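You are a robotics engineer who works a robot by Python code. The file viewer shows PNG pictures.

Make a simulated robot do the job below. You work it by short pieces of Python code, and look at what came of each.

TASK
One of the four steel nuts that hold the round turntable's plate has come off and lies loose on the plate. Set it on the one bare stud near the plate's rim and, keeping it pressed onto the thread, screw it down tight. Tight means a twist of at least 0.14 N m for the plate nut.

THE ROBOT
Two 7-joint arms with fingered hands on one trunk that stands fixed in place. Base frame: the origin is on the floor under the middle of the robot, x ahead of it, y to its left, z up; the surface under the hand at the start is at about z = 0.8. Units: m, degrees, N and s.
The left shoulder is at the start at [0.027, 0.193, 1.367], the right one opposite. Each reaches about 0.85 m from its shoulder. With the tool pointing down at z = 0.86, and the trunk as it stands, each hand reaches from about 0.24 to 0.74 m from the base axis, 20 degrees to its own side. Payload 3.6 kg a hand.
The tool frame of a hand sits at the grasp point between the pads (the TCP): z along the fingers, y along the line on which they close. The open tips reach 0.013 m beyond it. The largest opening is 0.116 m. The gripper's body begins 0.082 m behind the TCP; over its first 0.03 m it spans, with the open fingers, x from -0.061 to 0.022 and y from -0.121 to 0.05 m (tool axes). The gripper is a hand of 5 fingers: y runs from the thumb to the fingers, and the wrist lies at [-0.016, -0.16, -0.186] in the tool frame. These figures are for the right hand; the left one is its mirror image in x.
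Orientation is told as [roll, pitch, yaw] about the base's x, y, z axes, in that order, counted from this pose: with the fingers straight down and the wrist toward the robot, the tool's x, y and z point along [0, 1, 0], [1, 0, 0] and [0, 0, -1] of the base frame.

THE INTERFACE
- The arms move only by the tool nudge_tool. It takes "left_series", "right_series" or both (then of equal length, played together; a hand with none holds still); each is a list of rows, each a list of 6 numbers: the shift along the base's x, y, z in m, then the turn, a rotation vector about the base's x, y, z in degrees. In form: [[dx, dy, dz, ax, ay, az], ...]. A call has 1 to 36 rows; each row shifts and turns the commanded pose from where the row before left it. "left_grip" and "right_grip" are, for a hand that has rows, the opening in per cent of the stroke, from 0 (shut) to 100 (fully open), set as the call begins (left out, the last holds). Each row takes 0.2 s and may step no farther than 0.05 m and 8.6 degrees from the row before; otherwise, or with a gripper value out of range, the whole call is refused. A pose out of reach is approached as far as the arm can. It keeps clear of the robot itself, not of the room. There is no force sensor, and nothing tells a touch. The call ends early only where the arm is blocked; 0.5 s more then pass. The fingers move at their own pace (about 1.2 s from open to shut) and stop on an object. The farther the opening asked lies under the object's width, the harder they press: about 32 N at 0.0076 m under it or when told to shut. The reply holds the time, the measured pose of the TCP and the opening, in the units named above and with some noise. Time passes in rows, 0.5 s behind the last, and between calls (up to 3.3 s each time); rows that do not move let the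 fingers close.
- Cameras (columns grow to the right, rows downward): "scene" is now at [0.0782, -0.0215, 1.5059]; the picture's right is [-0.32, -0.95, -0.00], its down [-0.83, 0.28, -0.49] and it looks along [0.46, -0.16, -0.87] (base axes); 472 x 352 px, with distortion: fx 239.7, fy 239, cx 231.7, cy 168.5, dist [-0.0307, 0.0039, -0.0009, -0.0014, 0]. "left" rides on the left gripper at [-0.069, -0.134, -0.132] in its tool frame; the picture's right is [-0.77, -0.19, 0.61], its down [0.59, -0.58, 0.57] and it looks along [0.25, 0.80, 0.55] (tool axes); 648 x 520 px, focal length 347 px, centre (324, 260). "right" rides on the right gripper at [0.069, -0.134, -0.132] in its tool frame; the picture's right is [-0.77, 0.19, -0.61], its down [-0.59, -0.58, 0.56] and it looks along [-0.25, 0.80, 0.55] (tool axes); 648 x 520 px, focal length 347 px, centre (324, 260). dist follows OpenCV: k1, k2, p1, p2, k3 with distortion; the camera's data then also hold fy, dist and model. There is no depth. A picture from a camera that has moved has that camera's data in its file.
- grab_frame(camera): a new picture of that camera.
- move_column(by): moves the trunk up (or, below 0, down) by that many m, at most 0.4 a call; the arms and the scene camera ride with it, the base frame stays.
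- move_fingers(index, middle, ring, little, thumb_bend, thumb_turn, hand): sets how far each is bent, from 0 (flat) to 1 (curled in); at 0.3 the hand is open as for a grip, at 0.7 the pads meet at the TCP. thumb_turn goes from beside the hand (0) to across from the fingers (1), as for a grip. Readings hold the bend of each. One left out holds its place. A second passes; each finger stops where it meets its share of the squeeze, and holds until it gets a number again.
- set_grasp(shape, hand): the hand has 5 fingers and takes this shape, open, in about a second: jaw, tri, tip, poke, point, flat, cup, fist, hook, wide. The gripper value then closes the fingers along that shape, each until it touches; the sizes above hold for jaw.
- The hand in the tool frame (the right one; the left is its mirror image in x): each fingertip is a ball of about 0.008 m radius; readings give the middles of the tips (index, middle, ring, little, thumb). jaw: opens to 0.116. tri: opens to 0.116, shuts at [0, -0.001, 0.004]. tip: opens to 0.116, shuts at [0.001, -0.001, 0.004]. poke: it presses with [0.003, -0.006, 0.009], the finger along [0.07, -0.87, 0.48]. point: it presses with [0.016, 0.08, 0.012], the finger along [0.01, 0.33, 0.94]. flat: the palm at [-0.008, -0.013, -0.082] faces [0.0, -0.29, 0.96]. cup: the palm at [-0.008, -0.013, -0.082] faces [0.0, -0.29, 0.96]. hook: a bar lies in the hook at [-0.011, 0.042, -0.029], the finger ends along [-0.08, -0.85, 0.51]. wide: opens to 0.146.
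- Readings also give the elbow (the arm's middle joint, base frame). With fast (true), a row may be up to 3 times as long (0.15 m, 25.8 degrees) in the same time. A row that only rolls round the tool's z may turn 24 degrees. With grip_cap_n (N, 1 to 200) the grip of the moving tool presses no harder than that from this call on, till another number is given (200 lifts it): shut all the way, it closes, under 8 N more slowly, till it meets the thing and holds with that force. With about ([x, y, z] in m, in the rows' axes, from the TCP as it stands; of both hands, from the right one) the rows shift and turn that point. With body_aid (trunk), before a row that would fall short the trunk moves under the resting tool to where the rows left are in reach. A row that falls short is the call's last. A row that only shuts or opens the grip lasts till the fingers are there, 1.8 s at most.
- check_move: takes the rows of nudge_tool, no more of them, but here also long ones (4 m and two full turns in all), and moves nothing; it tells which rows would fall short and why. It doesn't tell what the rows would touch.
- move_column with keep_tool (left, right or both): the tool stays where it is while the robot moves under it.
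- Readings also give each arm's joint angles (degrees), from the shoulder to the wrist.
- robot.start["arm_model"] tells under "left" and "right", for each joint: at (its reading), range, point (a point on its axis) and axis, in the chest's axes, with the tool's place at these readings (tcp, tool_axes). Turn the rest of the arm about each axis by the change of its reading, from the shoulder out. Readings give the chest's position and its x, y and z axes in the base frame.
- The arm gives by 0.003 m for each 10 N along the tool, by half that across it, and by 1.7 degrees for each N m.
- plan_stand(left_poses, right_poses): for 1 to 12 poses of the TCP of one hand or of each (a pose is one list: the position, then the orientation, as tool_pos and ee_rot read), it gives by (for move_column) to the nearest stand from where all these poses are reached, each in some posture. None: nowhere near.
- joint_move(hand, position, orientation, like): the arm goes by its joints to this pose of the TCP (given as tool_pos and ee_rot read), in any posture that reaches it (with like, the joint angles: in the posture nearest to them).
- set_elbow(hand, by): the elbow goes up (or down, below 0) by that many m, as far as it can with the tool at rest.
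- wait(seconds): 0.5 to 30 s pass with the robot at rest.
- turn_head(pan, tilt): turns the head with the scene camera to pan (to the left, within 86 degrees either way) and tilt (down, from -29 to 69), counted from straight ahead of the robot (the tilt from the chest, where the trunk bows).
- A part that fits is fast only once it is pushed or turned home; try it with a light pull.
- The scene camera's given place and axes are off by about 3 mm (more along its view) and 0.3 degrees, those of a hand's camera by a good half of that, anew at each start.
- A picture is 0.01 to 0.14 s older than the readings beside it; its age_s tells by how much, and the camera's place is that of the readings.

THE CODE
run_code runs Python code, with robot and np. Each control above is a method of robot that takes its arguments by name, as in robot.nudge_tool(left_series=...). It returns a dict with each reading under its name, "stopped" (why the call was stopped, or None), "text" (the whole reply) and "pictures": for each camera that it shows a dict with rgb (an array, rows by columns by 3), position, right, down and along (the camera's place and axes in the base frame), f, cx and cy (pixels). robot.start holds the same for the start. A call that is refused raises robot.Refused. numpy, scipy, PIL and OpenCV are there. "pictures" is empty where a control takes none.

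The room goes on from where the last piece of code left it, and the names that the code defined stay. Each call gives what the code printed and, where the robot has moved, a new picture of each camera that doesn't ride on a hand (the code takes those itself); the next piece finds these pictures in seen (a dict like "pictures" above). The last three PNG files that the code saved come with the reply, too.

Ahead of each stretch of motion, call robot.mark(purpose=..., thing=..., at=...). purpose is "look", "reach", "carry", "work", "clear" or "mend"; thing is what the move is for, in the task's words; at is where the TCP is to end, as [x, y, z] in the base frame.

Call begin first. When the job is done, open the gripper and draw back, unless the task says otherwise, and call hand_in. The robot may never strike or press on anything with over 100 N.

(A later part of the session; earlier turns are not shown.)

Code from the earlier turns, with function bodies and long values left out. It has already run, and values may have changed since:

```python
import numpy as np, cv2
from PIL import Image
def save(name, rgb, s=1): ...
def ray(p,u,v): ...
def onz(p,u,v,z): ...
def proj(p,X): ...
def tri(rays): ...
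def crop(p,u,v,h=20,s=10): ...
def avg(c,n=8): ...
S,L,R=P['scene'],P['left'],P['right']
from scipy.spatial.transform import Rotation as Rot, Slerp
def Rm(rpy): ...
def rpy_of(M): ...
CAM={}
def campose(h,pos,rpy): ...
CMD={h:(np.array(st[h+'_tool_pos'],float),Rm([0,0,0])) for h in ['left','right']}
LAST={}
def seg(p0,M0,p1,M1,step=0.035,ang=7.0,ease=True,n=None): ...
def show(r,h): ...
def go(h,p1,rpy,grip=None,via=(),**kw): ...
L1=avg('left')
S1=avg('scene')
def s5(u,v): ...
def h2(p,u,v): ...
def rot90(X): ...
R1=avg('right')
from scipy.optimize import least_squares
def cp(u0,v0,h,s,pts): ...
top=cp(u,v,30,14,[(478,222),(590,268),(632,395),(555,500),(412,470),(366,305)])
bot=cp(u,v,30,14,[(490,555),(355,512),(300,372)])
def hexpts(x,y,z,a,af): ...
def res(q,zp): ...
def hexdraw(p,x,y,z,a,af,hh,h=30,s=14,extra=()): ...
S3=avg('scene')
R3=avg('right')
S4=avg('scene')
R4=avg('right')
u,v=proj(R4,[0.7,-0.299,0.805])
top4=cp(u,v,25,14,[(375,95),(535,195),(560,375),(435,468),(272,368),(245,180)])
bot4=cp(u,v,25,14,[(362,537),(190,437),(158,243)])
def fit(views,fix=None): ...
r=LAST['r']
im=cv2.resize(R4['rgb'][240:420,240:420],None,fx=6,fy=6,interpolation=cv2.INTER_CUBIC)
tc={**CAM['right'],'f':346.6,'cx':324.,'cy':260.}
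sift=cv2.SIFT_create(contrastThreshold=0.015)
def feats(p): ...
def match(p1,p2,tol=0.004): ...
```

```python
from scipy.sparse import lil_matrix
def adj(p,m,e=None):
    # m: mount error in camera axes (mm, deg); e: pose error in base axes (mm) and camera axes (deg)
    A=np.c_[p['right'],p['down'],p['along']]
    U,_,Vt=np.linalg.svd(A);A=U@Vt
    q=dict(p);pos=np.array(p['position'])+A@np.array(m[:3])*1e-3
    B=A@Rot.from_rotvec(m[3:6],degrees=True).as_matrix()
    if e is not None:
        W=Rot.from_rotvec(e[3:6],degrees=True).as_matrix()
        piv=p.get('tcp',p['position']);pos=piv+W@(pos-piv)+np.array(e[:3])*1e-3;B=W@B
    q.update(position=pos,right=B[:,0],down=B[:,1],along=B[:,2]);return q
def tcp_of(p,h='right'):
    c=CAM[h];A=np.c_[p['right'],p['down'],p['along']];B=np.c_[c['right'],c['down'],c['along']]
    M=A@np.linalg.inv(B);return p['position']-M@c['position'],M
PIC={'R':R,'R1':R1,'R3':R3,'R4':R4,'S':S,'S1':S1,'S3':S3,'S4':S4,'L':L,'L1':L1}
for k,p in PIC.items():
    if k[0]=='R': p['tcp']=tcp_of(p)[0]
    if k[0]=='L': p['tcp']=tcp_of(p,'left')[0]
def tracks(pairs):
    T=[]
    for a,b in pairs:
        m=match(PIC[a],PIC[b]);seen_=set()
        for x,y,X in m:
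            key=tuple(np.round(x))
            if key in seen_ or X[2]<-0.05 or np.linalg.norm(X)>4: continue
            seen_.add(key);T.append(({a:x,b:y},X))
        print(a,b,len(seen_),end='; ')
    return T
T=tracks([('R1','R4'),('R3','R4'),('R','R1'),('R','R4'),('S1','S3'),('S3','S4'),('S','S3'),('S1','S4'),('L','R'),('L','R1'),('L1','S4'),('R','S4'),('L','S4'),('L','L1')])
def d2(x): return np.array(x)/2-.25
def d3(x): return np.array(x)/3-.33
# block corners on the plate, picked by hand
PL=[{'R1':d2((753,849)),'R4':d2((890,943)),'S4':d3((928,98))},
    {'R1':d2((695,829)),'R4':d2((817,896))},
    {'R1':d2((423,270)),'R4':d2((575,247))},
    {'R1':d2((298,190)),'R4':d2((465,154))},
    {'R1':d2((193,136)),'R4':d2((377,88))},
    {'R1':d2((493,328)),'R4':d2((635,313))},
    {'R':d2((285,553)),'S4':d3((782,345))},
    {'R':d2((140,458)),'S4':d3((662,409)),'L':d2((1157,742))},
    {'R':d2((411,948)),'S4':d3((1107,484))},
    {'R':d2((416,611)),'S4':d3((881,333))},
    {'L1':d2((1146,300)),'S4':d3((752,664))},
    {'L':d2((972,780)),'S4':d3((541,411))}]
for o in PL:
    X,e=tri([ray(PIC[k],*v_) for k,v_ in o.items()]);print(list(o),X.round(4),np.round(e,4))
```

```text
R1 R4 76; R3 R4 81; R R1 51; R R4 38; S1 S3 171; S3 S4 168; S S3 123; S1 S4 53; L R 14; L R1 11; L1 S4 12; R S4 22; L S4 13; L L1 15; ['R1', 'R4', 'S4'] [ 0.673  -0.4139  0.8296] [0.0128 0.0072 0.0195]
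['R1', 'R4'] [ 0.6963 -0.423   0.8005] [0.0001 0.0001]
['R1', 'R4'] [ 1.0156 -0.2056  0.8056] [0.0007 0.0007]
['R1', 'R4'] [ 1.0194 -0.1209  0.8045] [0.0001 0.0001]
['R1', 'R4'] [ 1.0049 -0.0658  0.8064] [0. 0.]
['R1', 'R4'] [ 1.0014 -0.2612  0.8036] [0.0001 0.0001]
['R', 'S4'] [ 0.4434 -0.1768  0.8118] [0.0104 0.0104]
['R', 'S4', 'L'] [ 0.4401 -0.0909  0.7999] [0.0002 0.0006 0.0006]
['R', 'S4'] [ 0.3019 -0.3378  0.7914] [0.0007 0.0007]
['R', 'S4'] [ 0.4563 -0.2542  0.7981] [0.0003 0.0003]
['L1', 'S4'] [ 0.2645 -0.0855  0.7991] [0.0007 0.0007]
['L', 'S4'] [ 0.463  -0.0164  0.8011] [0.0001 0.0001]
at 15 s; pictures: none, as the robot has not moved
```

```python
del PL[0]['S4']; PLg=[o for i,o in enumerate(PL) if i!=6]
def fastproj(p,X): return np.atleast_2d(proj(p,X))
def BA(PIC,T,PL,extra,x0e,xse,tipobs=None,verbose=True):
    keys=list(PIC);nk=len(keys);cams='RSL'
    TT=[t for t in T if all(k in PIC for k in t[0])]+[(o,tri([ray(PIC[k],*v) for k,v in o.items()])[0]) for o in PL]
    nT=len(TT)-len(PL);ne=len(x0e)
    obs={k:([],[]) for k in keys}
    for i,(o,X) in enumerate(TT):
        for k,v in o.items(): obs[k][0].append(i);obs[k][1].append(v)
    obs={k:(np.array(a,int),np.array(b,float).reshape(-1,2)) for k,(a,b) in obs.items()}
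    off=18+6*nk+1+ne
    X=np.array([t[1] for t in TT])*1000
    g=np.r_[np.zeros(18+6*nk),801.,x0e];gs=np.r_[np.tile([1,1,1,.1,.1,.1],3+nk),1,xse]
    def pics(g): return {k:adj(PIC[k],g[6*cams.index(k[0]):][:6],g[18+6*i:][:6]) for i,k in enumerate(keys)}
    def rpts(g,X,Q=None):
        Q=Q or pics(g)
        return np.concatenate([((fastproj(Q[k],X[obs[k][0]]/1000)-obs[k][1])/0.4).ravel() for k in keys if len(obs[k][0])]+[(X[nT:,2]-g[18+6*nk])/0.3])
    def rg(g,Q=None):
        Q=Q or pics(g)
        pr=[g[0:6]/[1.3,1.3,1.7,.17,.17,.17],g[6:12]/[2.2,2.2,3.5,.3,.3,.3],g[12:18]/[1.3,1.3,1.7,.17,.17,.17]]
        for i,k in enumerate(keys): pr.append(g[18+6*i:][:6]/[.6,.6,.6,.12,.12,.12])
        pr.append(extra(Q,g[18+6*nk]/1000,g[18+6*nk+1:],g))
        return np.concatenate(pr)
    idx=np.concatenate([np.repeat(obs[k][0],2) for k in keys if len(obs[k][0])]+[np.arange(nT,len(TT))])
    npx=len(idx)-len(PL)
    for it in range(12):
        Q=pics(g);r1=rpts(g,X,Q);r2=rg(g,Q)
        n2=np.repeat((r1[:npx].reshape(-1,2)**2).sum(1),2)
        w=np.r_[1/(1+n2/(9 if it<3 else 3)),np.ones(len(PL))]
        if it==0:w=np.r_[1/(1+n2/50),np.ones(len(PL))]
        Jg1=np.zeros((len(r1),len(g)));Jg2=np.zeros((len(r2),len(g)))
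        for j in range(len(g)):
            h=g.copy();h[j]+=gs[j]*1e-3;Qh=pics(h)
            Jg1[:,j]=(rpts(h,X,Qh)-r1)/(gs[j]*1e-3);Jg2[:,j]=(rg(h,Qh)-r2)/(gs[j]*1e-3)
        Jx=np.stack([(rpts(g,X+np.eye(3)[a]*1e-3,Q)-r1)/1e-3 for a in range(3)],1)
        H=Jg1.T@(w[:,None]*Jg1)+Jg2.T@Jg2+1e-9*np.eye(len(g));b=Jg1.T@(w*r1)+Jg2.T@r2
        st_=[]
        for i in range(len(TT)):
            m=np.where(idx==i)[0];V=np.linalg.inv(Jx[m].T@(w[m,None]*Jx[m])+1e-5*np.eye(3));W=Jg1[m].T@(w[m,None]*Jx[m]);bx=Jx[m].T@(w[m]*r1[m])
            H-=W@V@W.T;b-=W@V@bx;st_.append((V,W,bx))
        dg=-np.linalg.solve(H,b);g=g+dg
        for i,(V,W,bx) in enumerate(st_): X[i]+=-V@(bx+W.T@dg)
    sd=np.sqrt(np.diag(np.linalg.inv(H)))
    if verbose:
        np.set_printoptions(suppress=True,linewidth=160)
        for i,c in enumerate(cams):print(c,g[6*i:6*i+6].round(2),sd[6*i:6*i+6].round(2))
        for i,k in enumerate(keys):print(k,g[18+6*i:][:6].round(2))
        print('plate',g[18+6*nk].round(2),sd[18+6*nk].round(2),'extra',g[18+6*nk+1:].round(2),sd[18+6*nk+1:].round(2),'med res px',np.median(np.sqrt(n2))*.4)
    return g,pics(g)
def nutx(Q,zp,e,g):
    x,y,a,af,hh=e;x/=1000;y/=1000;af/=1000;hh/=1000;o=[]
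    for k,t,b,it in [('R4',top4,bot4,[0,1,3,4,5]),('R1',top,bot,list(range(6)))]:
        o.append((proj(Q[k],hexpts(x,y,zp+hh,a,af))[it]-t[it]).ravel()/0.9); o.append((proj(Q[k],hexpts(x,y,zp,a,af))[3:]-b).ravel()/0.7)
    for k,v_ in [('S4',d3((801,116))),('S3',(180+445/6-.42,441/6-.42)),('S',d3((742.5,318))),('L1',(366.9,130.7)),('L',(574.7,121)),('R',(292.0,223.4))]:
        o.append((proj(Q[k],[x,y,zp+hh*.55])-v_)/0.6)
    return np.concatenate(o)
g,Q=BA(PIC,T,PLg,nutx,[701,-299,29,16,8],[1,1,1,1,1])
```

```text
R [-0.76  0.27  0.3  -0.28 -0.1   0.29] [0.92 0.95 1.08 0.09 0.09 0.1 ]
S [-1.18 -1.07 -6.49 -0.1   0.07  0.2 ] [1.2  1.08 1.35 0.09 0.1  0.11]
L [-0.11 -0.25  1.46 -0.15  0.07  0.01] [0.93 0.93 1.13 0.09 0.1  0.11]
R [-0.19 -0.44 -0.03  0.14  0.02 -0.04]
R1 [ 0.24  0.35  0.48  0.07  0.05 -0.05]
R3 [ 0.16 -0.07  0.03 -0.    0.01 -0.06]
R4 [-0.15  0.15 -0.63 -0.09 -0.    0.02]
S [ 0.04 -0.04 -0.06 -0.05  0.01  0.  ]
S1 [-0.1  -0.14  0.01 -0.02  0.01 -0.02]
S3 [-0.2   0.   -0.23  0.02 -0.03 -0.  ]
S4 [ 0.26  0.26  0.48  0.06  0.02 -0.01]
L [-0.07  0.28  1.01 -0.04  0.11 -0.04]
L1 [ 0.01 -0.36 -1.06  0.02 -0.04  0.07]
plate 798.85 1.34 extra [ 701.28 -298.92   29.41   15.82    7.66] [1.17 1.1  1.06 0.31 0.45] med res px 0.13420914870586184
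at 15 s; pictures: none, as the robot has not moved
```

```python
MR=g[:6].copy();ZP=0.799
CMD['right']=(np.array([0.6985,-0.2991,0.8508]),Rm([0,0,-1]))
robot.mark(purpose='reach',thing='loose plate nut',at=[0.7013,-0.2989,0.812])
r=go('right',[0.7013,-0.2989,0.812],[0,0,-1],grip=24,n=6)
def snap(n=6):
    p=avg('right',n);p['tcp']=tcp_of(p)[0];return p
R5=snap()
def view(p,name='z.png',box=(270,390,270,390),s=9,draw=None):
    u0,u1,v0,v1=box
    im=cv2.resize(p['rgb'][v0:v1,u0:u1],None,fx=s,fy=s,interpolation=cv2.INTER_CUBIC)
    for poly,col in (draw or []):
        cv2.polylines(im,[((np.atleast_2d(poly)-[u0,v0]+.5)*s).round().astype(np.int32)],True,col,1)
    if name:Image.fromarray(im).save(name)
    return im
q=adj(R5,MR)
_=view(R5,draw=[(proj(q,hexpts(0.7013,-0.2989,z,29.4,0.016)),c) for z,c in [(0.799,(0,255,255)),(0.807,(255,0,0))]])
```

```text
t 16.6 stopped None {'tool_pos': [0.7015, -0.2983, 0.8142], 'ee_rot': [0.3, -0.1, -1.3], 'gripper_width': 0.0259, 'shape': 'jaw', 'bend': [0.61, 0.6, 0.6, 0.6, 0.59, 1.0], 'fingertips': [[0.0087, 0.0214, 0.0048], [-0.01, 0.022, 0.0042], [-0.0269, 0.0229, 0.0012], [-0.0437, 0.0254, -0.0171], [-0.0003, -0.0231, 0.0038]], 'joint angles': [63.8, 74.4, -49.2, 95.1, 51.2, -51.0, 47.6], 'elbow': [0.2835, -0.4501, 1.0109]} chest [0.0705, 0.0002, 1.0377]
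at 17 s; pictures: scene, z.png
```

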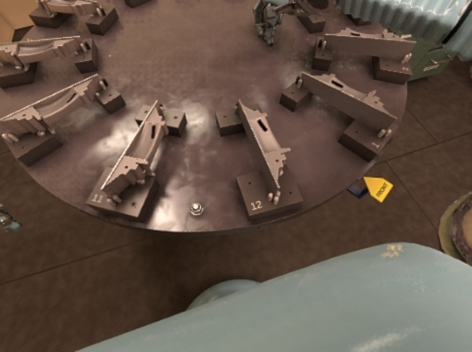

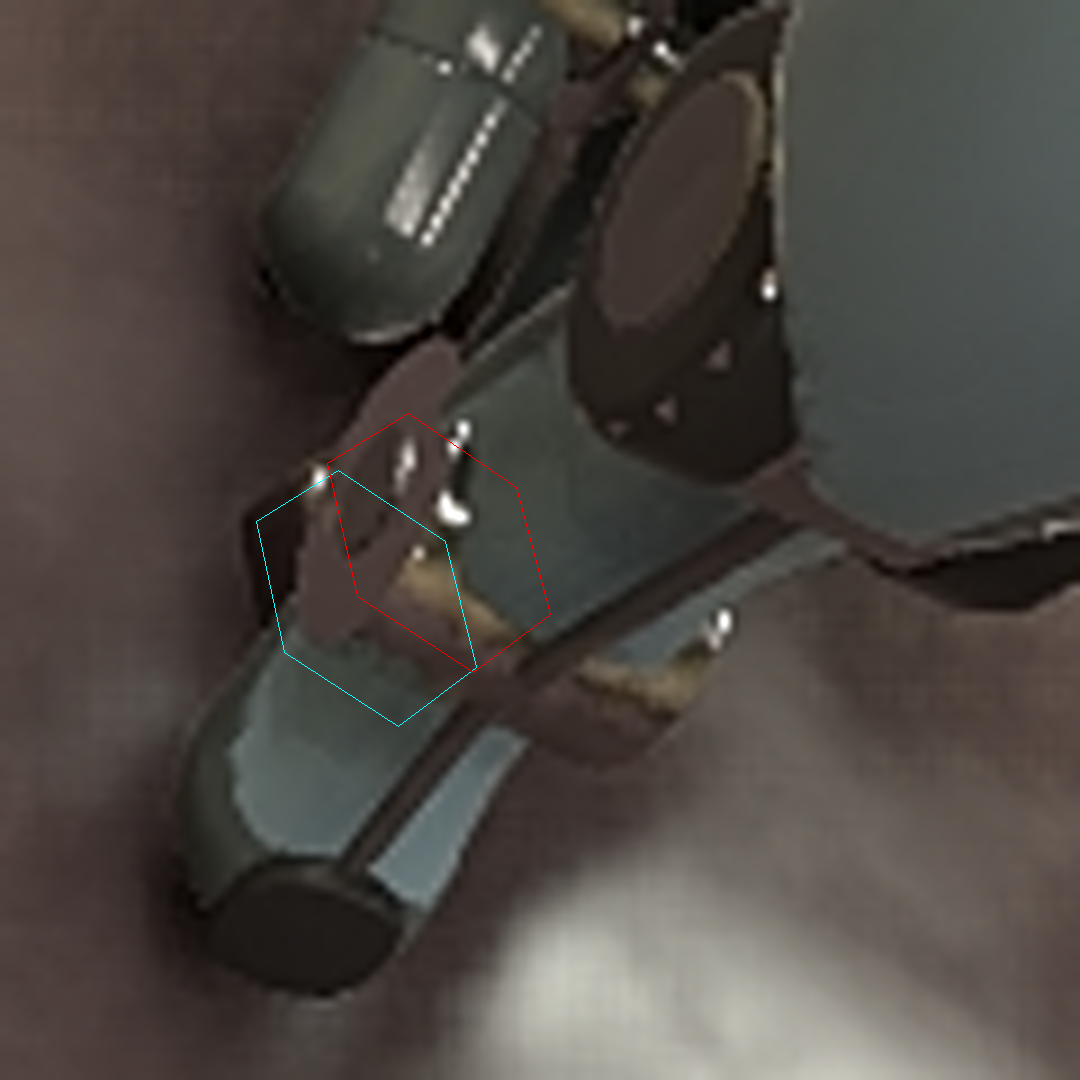

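```python
PIC['R5']=R5
T+=tracks([('R4','R5'),('R3','R5'),('R1','R5')])
g,Q=BA(PIC,T,PLg,nutx,[701,-299,29,16,8],[1,1,1,1,1])
for k in ['R1','R3','R4','R5']:
    i=list(PIC).index(k);print(k,PIC[k]['tcp'].round(4),(PIC[k]['tcp']+g[18+6*i:][:3]/1000).round(4))
S5=avg('scene')
save('a.png',S5['rgb'][0:70,230:310],14);save('b.png',R5['rgb'],2)
```

```text
R4 R5 193; R3 R5 61; R1 R5 69; R [-0.62  0.4   0.18 -0.29 -0.11  0.3 ] [0.91 0.93 1.07 0.09 0.09 0.1 ]
S [-1.15 -0.98 -6.49 -0.11  0.07  0.21] [1.19 1.08 1.35 0.09 0.1  0.11]
L [-0.08 -0.19  1.39 -0.17  0.08  0.02] [0.93 0.92 1.13 0.09 0.09 0.11]
R [-0.22 -0.44 -0.05  0.14  0.02 -0.03]
R1 [ 0.25  0.42  0.34  0.07  0.06 -0.04]
R3 [ 0.05  0.07  0.06  0.    0.01 -0.04]
R4 [-0.25  0.23 -0.85 -0.08  0.    0.04]
S [ 0.05 -0.04 -0.05 -0.05  0.01  0.  ]
S1 [-0.08 -0.14  0.01 -0.02  0.01 -0.03]
S3 [-0.2  -0.01 -0.22  0.02 -0.03 -0.  ]
S4 [ 0.23  0.27  0.47  0.06  0.03 -0.01]
L [-0.09  0.28  0.99 -0.04  0.12 -0.03]
L1 [ 0.01 -0.36 -1.06  0.02 -0.04  0.06]
R5 [ 0.25 -0.29  0.36 -0.   -0.02 -0.07]
plate 798.51 1.3 extra [ 701.1  -299.01   29.45   15.84    7.67] [1.13 1.06 1.05 0.31 0.45] med res px 0.12845085556029698
R1 [ 0.6751 -0.2907  0.9296] [ 0.6754 -0.2903  0.9299]
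R3 [ 0.6757 -0.2911  0.9301] [ 0.6758 -0.291   0.9301]
R4 [ 0.6973 -0.2993  0.8512] [ 0.6971 -0.2991  0.8503]
R5 [ 0.6995 -0.2973  0.8129] [ 0.6998 -0.2976  0.8133]
at 17 s; pictures: a.png, b.png
```

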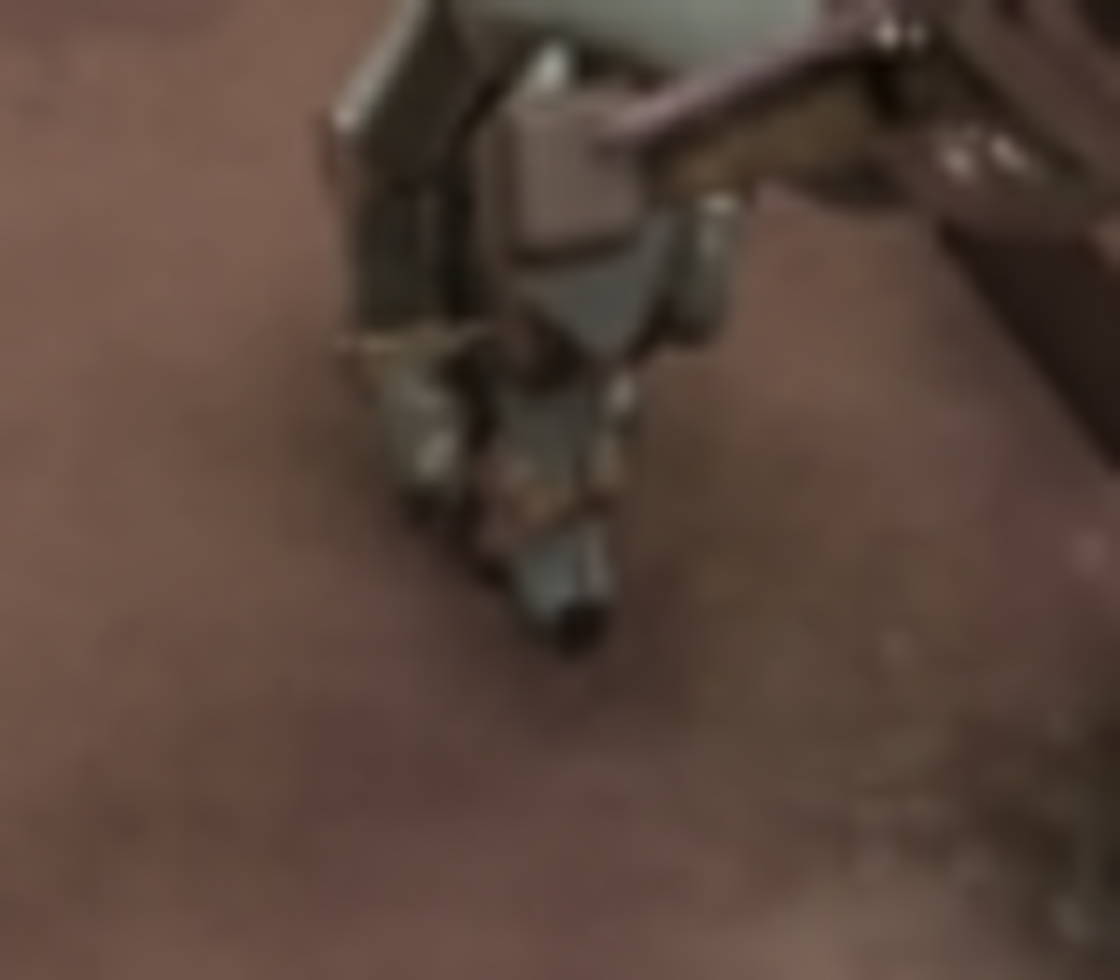

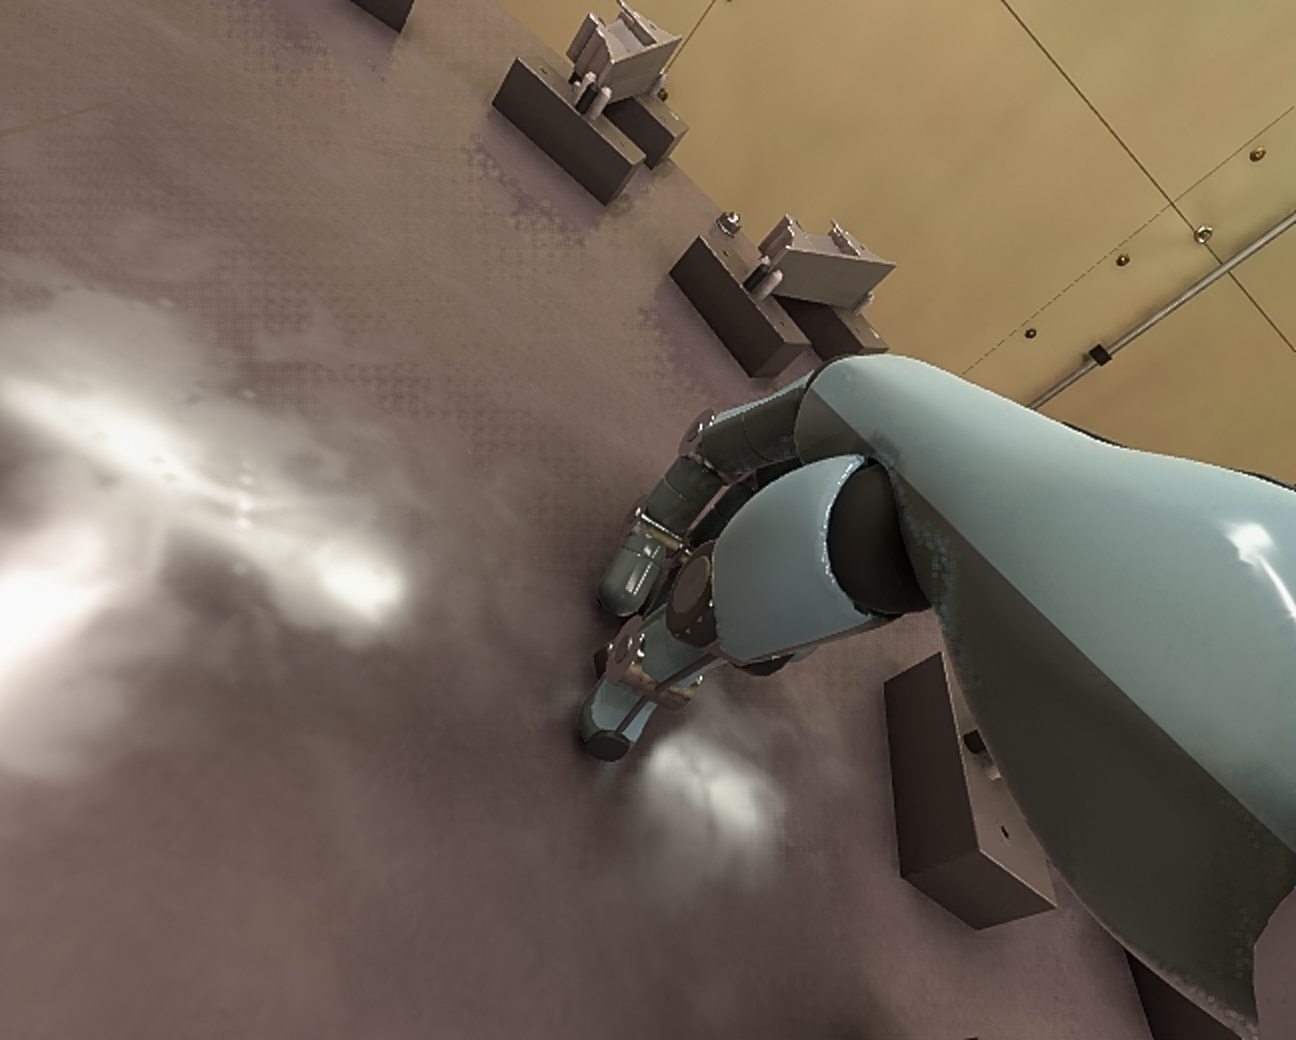

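```python
MR=g[:6].copy()
def relpose(pa,qa,pb,known=None,maxd=1.0):
    pass
r=robot.grab_frame(camera='right');print([k for k in r]); 
r=go('right',[0.7013,-0.2989,0.8105],[0,0,-1],n=1)
R6=snap();print(R5['tcp'],R6['tcp'])
PIC['R6']=R6
T+=tracks([('R4','R6'),('R3','R6')])
def flow(pa,pb,mask=None):
    ga=cv2.cvtColor(pa['rgb'],cv2.COLOR_RGB2GRAY);gb=cv2.cvtColor(pb['rgb'],cv2.COLOR_RGB2GRAY)
    k=cv2.goodFeaturesToTrack(ga,200,0.03,8,mask=mask);n,s_,e=cv2.calcOpticalFlowPyrLK(ga,gb,k,None,winSize=(15,15),maxLevel=2)
    return k[s_[:,0]==1,0],n[s_[:,0]==1,0]
for nm,pt in [('block corner near',(442,340)),('block corner near2',(489,426)),('block bottom',(489,464)),('block far',(304,102)),('wall nut',(601,117)),('nut corner',(298,328)),('thumb',(303,372)),('index',(312,300))]:
    ga=cv2.cvtColor(R5['rgb'],cv2.COLOR_RGB2GRAY);gb=cv2.cvtColor(R6['rgb'],cv2.COLOR_RGB2GRAY)
    n,_,_=cv2.calcOpticalFlowPyrLK(ga,gb,np.float32([[pt]]),None,winSize=(13,13),maxLevel=1)
    X=onz(R5,*pt,0.81) if 'wall' not in nm else R5['position']+2*ray(R5,*pt)[1]
    print(nm,(n[0,0]-pt).round(2),'expected for 1.5 mm',(proj(R5,X+[0,0,0.0015])-pt).round(2))
_=view(R6)
```

```text
['stopped', 'text', 'taken', 'pictures']
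t 17.2 stopped None {'tool_pos': [0.7012, -0.2988, 0.8126], 'ee_rot': [0.3, -0.3, -1.0], 'gripper_width': 0.0258, 'shape': 'jaw', 'bend': [0.61, 0.61, 0.6, 0.6, 0.59, 1.0], 'fingertips': [[0.0087, 0.0214, 0.0048], [-0.0103, 0.021, 0.0039], [-0.0269, 0.0229, 0.0012], [-0.0437, 0.0254, -0.0171], [-0.0003, -0.0231, 0.0038]], 'joint angles': [63.7, 74.4, -49.1, 94.8, 51.2, -50.6, 47.4], 'elbow': [0.2859, -0.4516, 1.009]} chest [0.0696, 0.0, 1.039]
[ 0.69954619 -0.29731389  0.8129238 ] [ 0.70051673 -0.29794668  0.81287983]
R4 R6 187; R3 R6 64; block corner near [0.42 0.74] expected for 1.5 mm [ 1.51 -0.8 ]
block corner near2 [1.19 1.12] expected for 1.5 mm [ 1.85 -0.61]
block bottom [1.3  1.59] expected for 1.5 mm [ 2.06 -0.54]
block far [-0.03  0.65] expected for 1.5 mm [ 0.75 -1.05]
wall nut [-0.23  0.54] expected for 1.5 mm [ 0.39 -0.27]
nut corner [0.06 0.27] expected for 1.5 mm [ 1.59 -1.26]
thumb [0.15 0.2 ] expected for 1.5 mm [ 1.75 -1.16]
index [0.15 0.51] expected for 1.5 mm [ 1.49 -1.24]
at 17 s; pictures: scene, z.png
```

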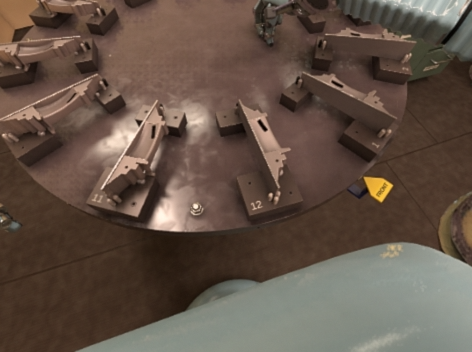

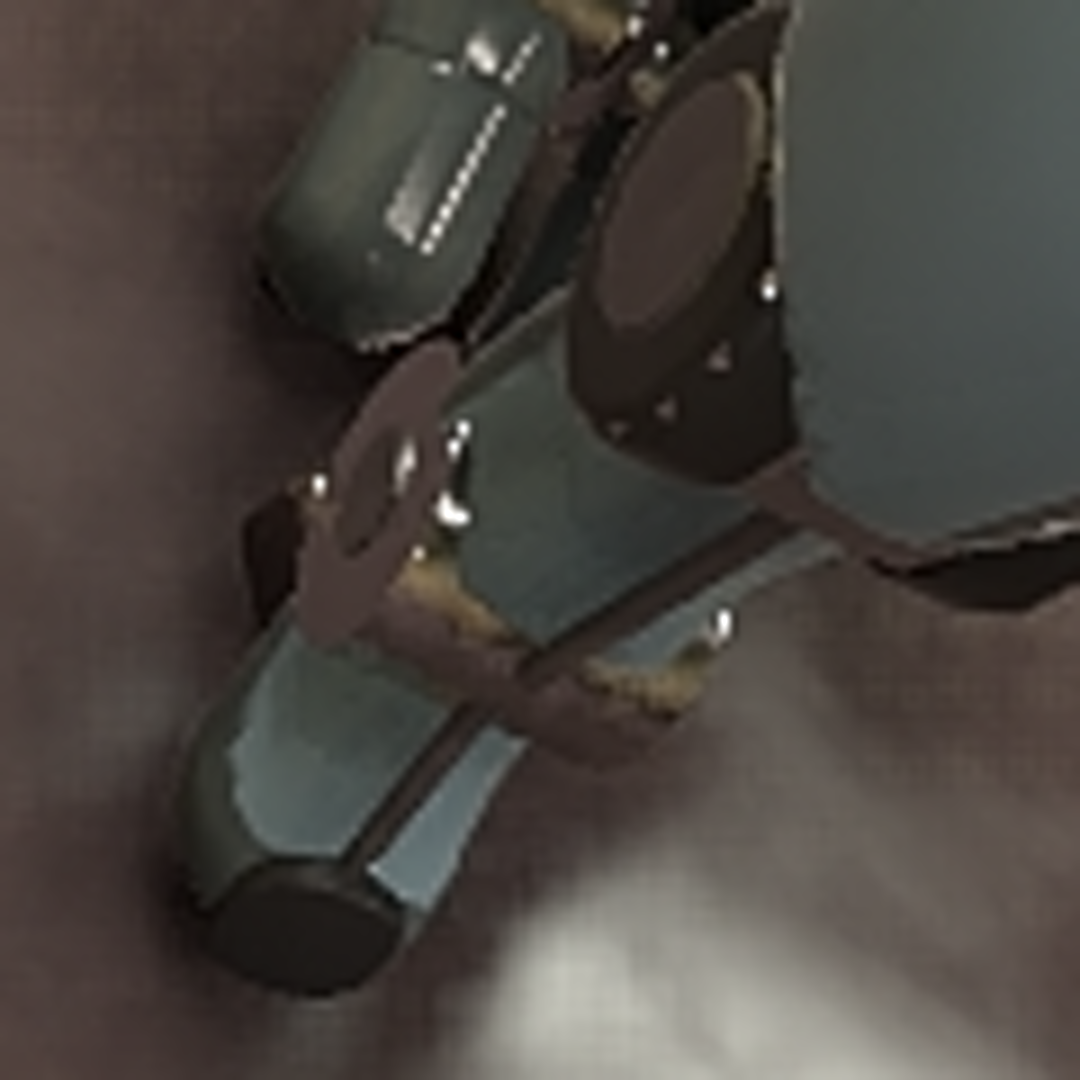

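```python
r=robot.nudge_tool(right_series=[[0,0,0.0013,0,0,0],[0]*6,[0]*6,[0]*6],right_grip=0);show(r,'right')
CMD['right']=(np.array([0.7013,-0.2989,0.8118]),Rm([0,0,-1]))
R7=snap();print(R7['tcp'])
_=view(R7)
S6=avg('scene');save('a.png',S6['rgb'][0:70,230:310],12)
```

```text
t 18.5 stopped None {'tool_pos': [0.7008, -0.2983, 0.8123], 'ee_rot': [0.1, 0.0, -1.3], 'gripper_width': 0.01, 'shape': 'jaw', 'bend': [0.7, 0.66, 0.7, 0.7, 0.66, 1.0], 'fingertips': [[0.0079, 0.0076, 0.0026], [-0.0107, 0.0131, 0.004], [-0.0273, 0.008, -0.0003], [-0.0439, 0.0112, -0.0166], [0.0008, -0.0133, 0.0038]], 'joint angles': [63.9, 74.4, -49.2, 94.8, 51.6, -51.0, 47.2], 'elbow': [0.2859, -0.4516, 1.009]} chest [0.0695, 0.0, 1.0389]
[ 0.70008394 -0.2993024   0.8131591 ]
at 18 s; pictures: scene, z.png, a.png
```

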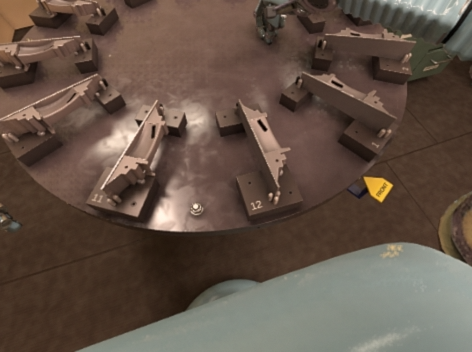

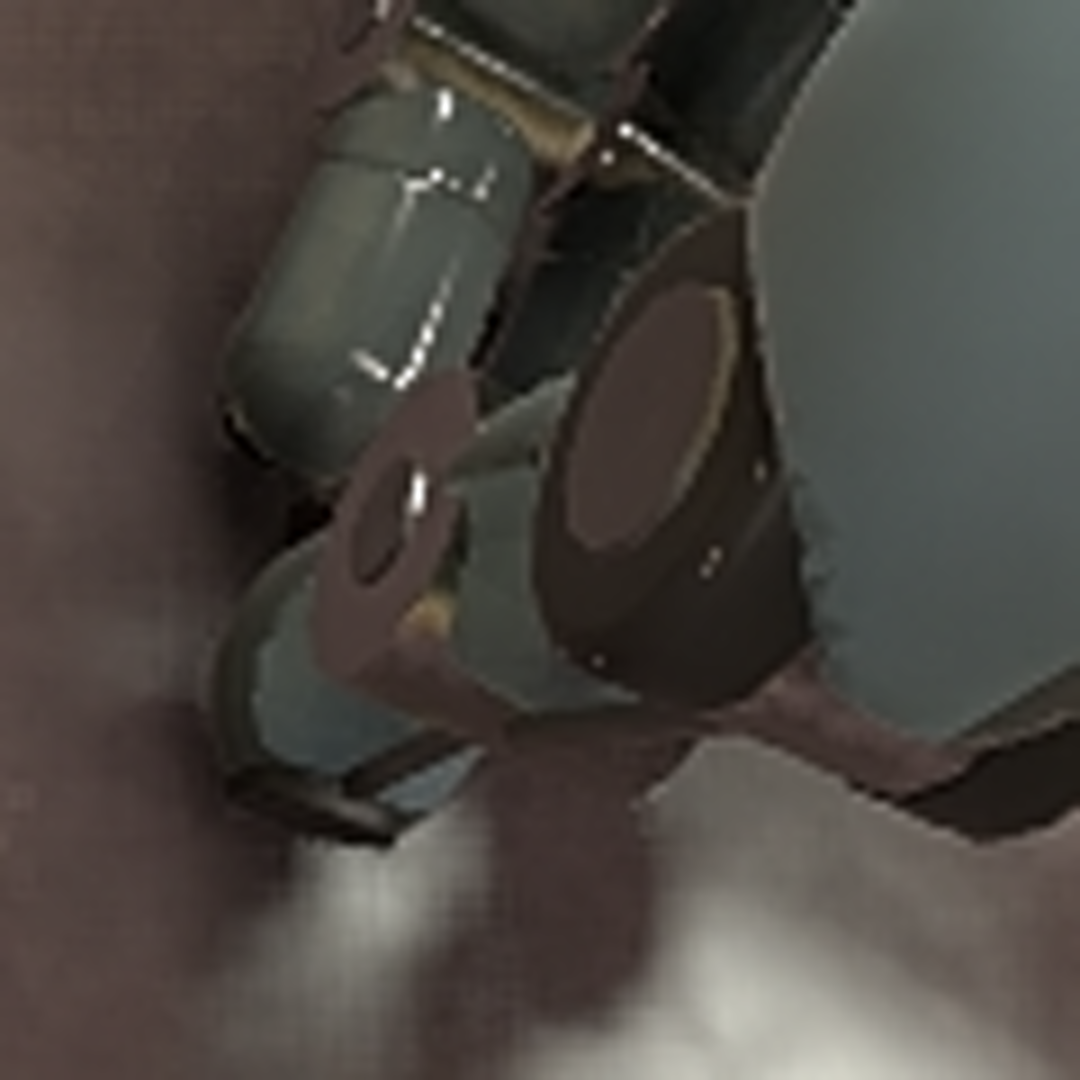

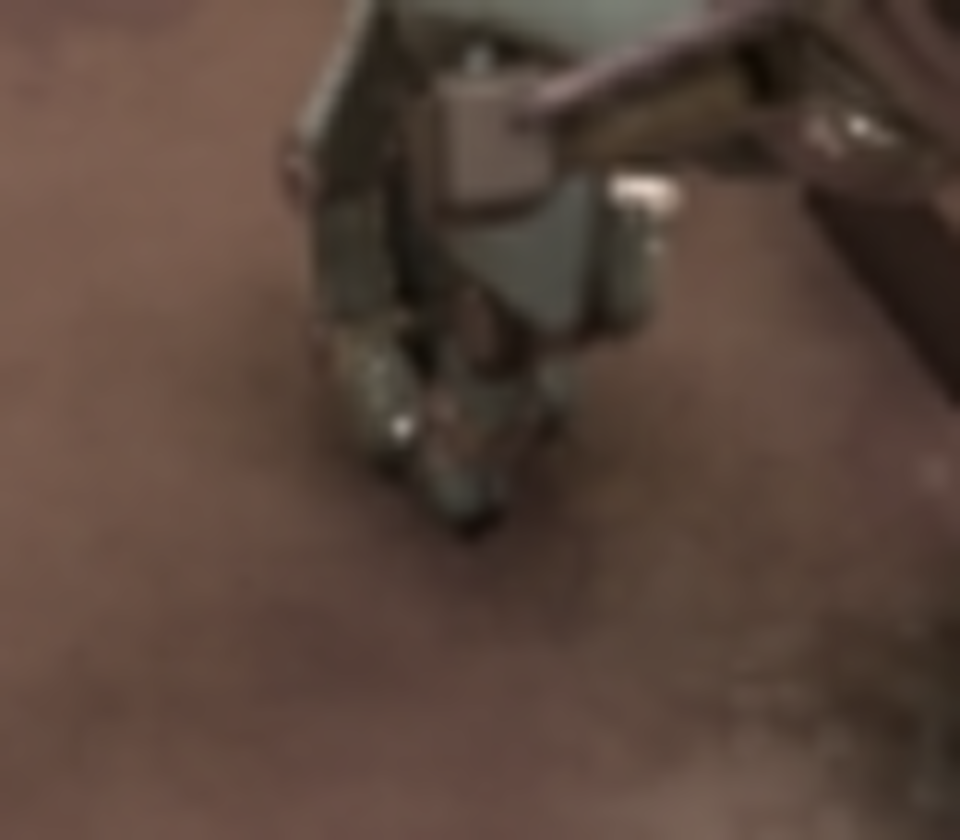

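```python
TIPS=[r['right_fingertips']]
robot.mark(purpose='carry',thing='plate nut to the bare stud',at=[0.604,-0.575,0.83])
pts=[([0.7013,-0.2989,0.8118],-1),([0.7013,-0.2989,0.822],-1),([0.700,-0.303,0.85],-1),([0.696,-0.315,0.885],0),([0.686,-0.345,0.908],2),([0.672,-0.385,0.915],5),([0.657,-0.428,0.915],8),([0.645,-0.462,0.915],10),([0.640,-0.476,0.915],11)]
def through(pts,grip=None,**kw):
    p0,M0=CMD['right'];rows=[]
    for p,y in pts:
        M=Rm([0,0,y]) if np.isscalar(y) else Rm(y);p=np.array(p,float)
        rows.append([float(x) for x in (*(p-p0),*Rot.from_matrix(M@M0.T).as_rotvec(degrees=True))]);p0,M0=p,M
    if grip is not None:kw['right_grip']=grip
    r=robot.nudge_tool(right_series=rows,**kw);CMD['right']=(p0,M0);LAST['r']=r;show(r,'right');return r
for p,y in [([0.64,-0.476,0.915],11),([0.62,-0.53,0.915],15),([0.604,-0.575,0.91],20),([0.604,-0.575,0.86],20)]:
    print(p,y,proj(campose('right',p,[0,0,y]),[0.604,-0.579,0.808]))
```

```text
[0.64, -0.476, 0.915] 11 [315.68561722 534.16097839]
[0.62, -0.53, 0.915] 15 [267.37088978 459.61377176]
[0.604, -0.575, 0.91] 20 [238.83451307 395.82039494]
[0.604, -0.575, 0.86] 20 [275.32623859 368.95626232]
at 18 s; pictures: none, as the robot has not moved
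```

```python
r=through([([0.7013,-0.2989,0.816],-1),([0.7013,-0.2989,0.826],-1),([0.7005,-0.301,0.838],-1)])
TIPS.append(r['right_fingertips'])
R8=snap();S7=avg('scene',12);_=view(R8)
save('a.png',S7['rgb'][0:60,240:300],16)
```

```text
t 19.5 stopped None {'tool_pos': [0.6999, -0.3001, 0.8366], 'ee_rot': [0.0, 0.0, -1.3], 'gripper_width': 0.0072, 'shape': 'jaw', 'bend': [0.73, 0.64, 0.71, 0.71, 0.65, 1.0], 'fingertips': [[0.008, -0.0007, 0.0011], [-0.01, 0.0163, 0.0077], [-0.0265, 0.0048, 0.0006], [-0.0441, 0.0061, -0.0155], [0.0001, -0.0028, -0.0011]], 'joint angles': [65.8, 75.7, -48.1, 95.6, 54.2, -53.4, 45.8], 'elbow': [0.2836, -0.4506, 1.0199]} chest [0.0719, -0.001, 1.0386]
at 19 s; pictures: scene, z.png, a.png
```

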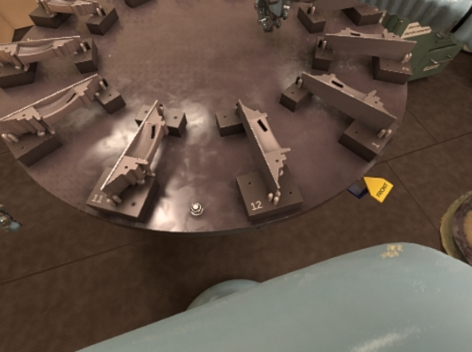

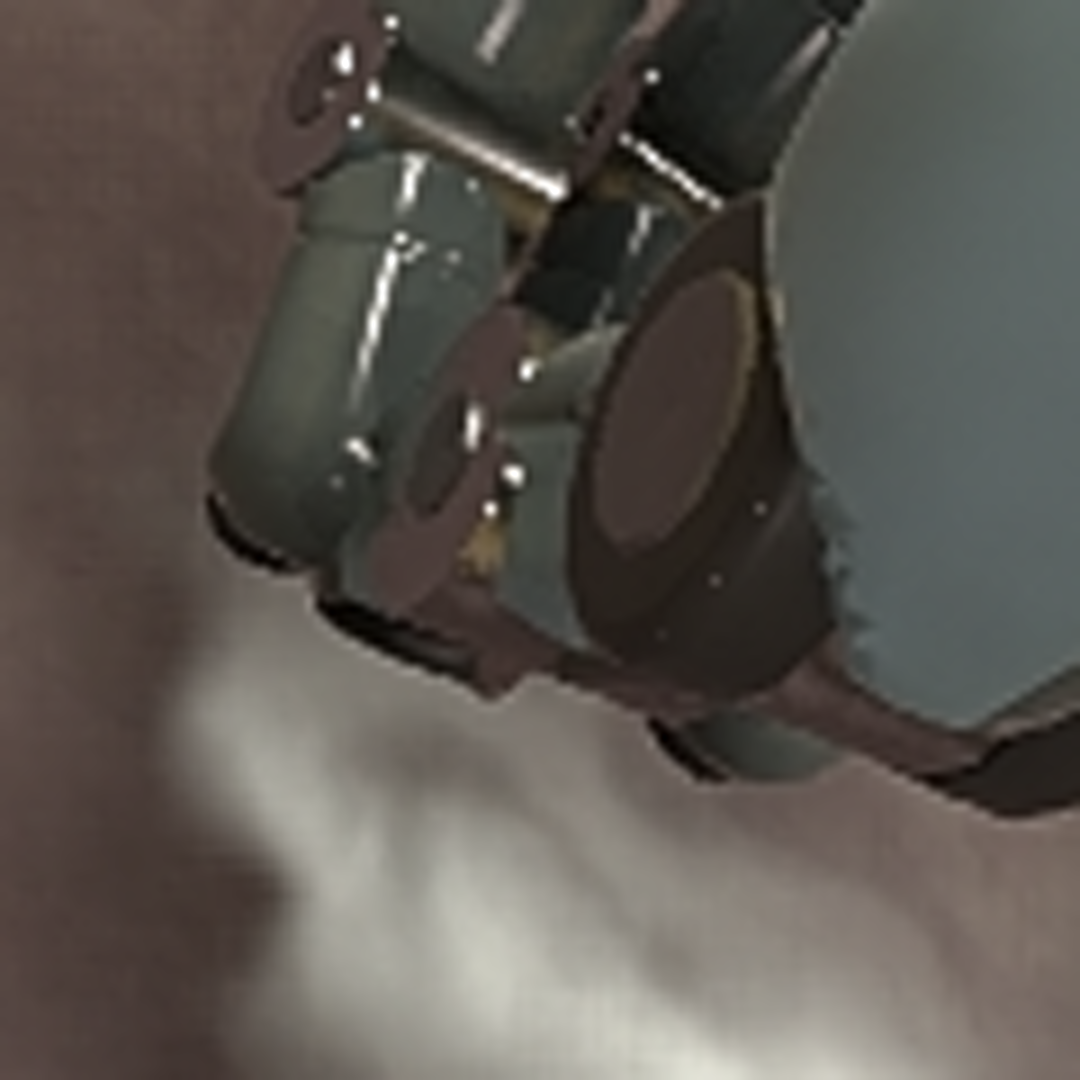

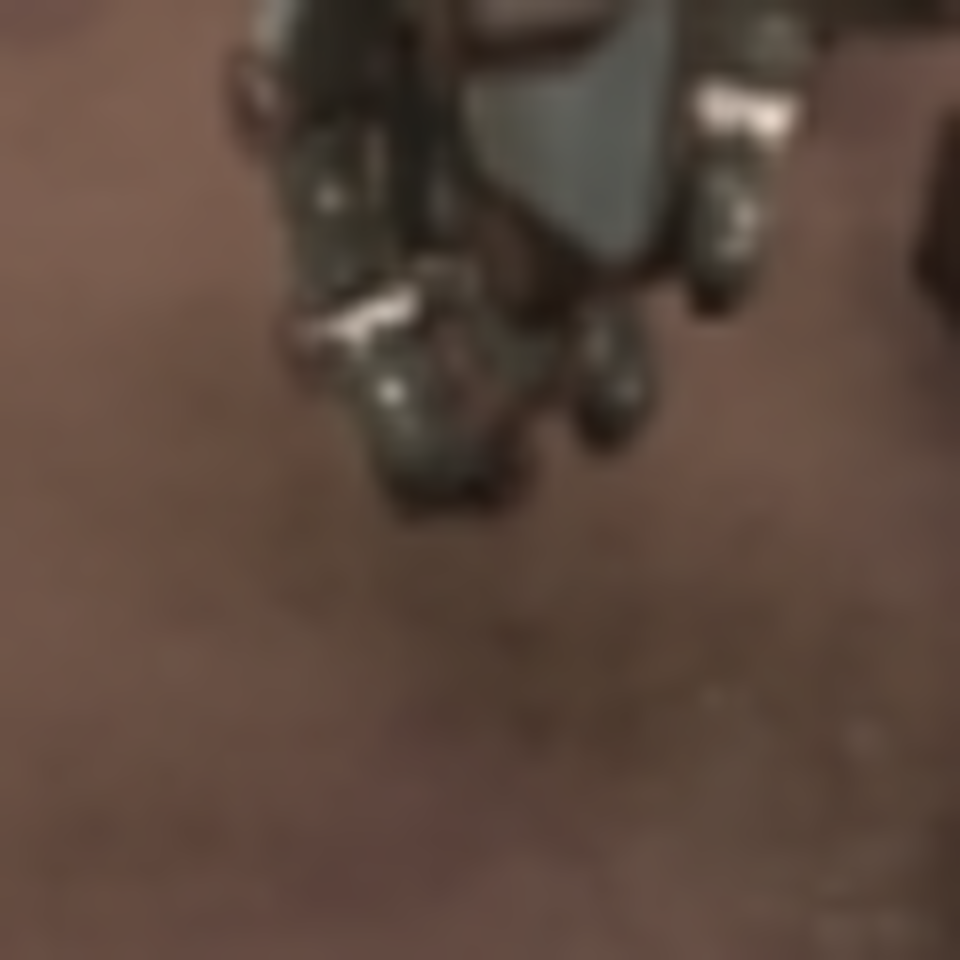

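```python
L2=avg('left')
save('a.png',S7['rgb'],3);save('b.png',R8['rgb'],2)
u,v=proj(L2,[0.705,-0.305,0.83]);print(u,v)
Image.fromarray(crop(L2,u,v,40,12)).save('z.png')
```

```text
319.37559582037113 64.71469734129289
at 19 s; pictures: a.png, b.png, z.png
```

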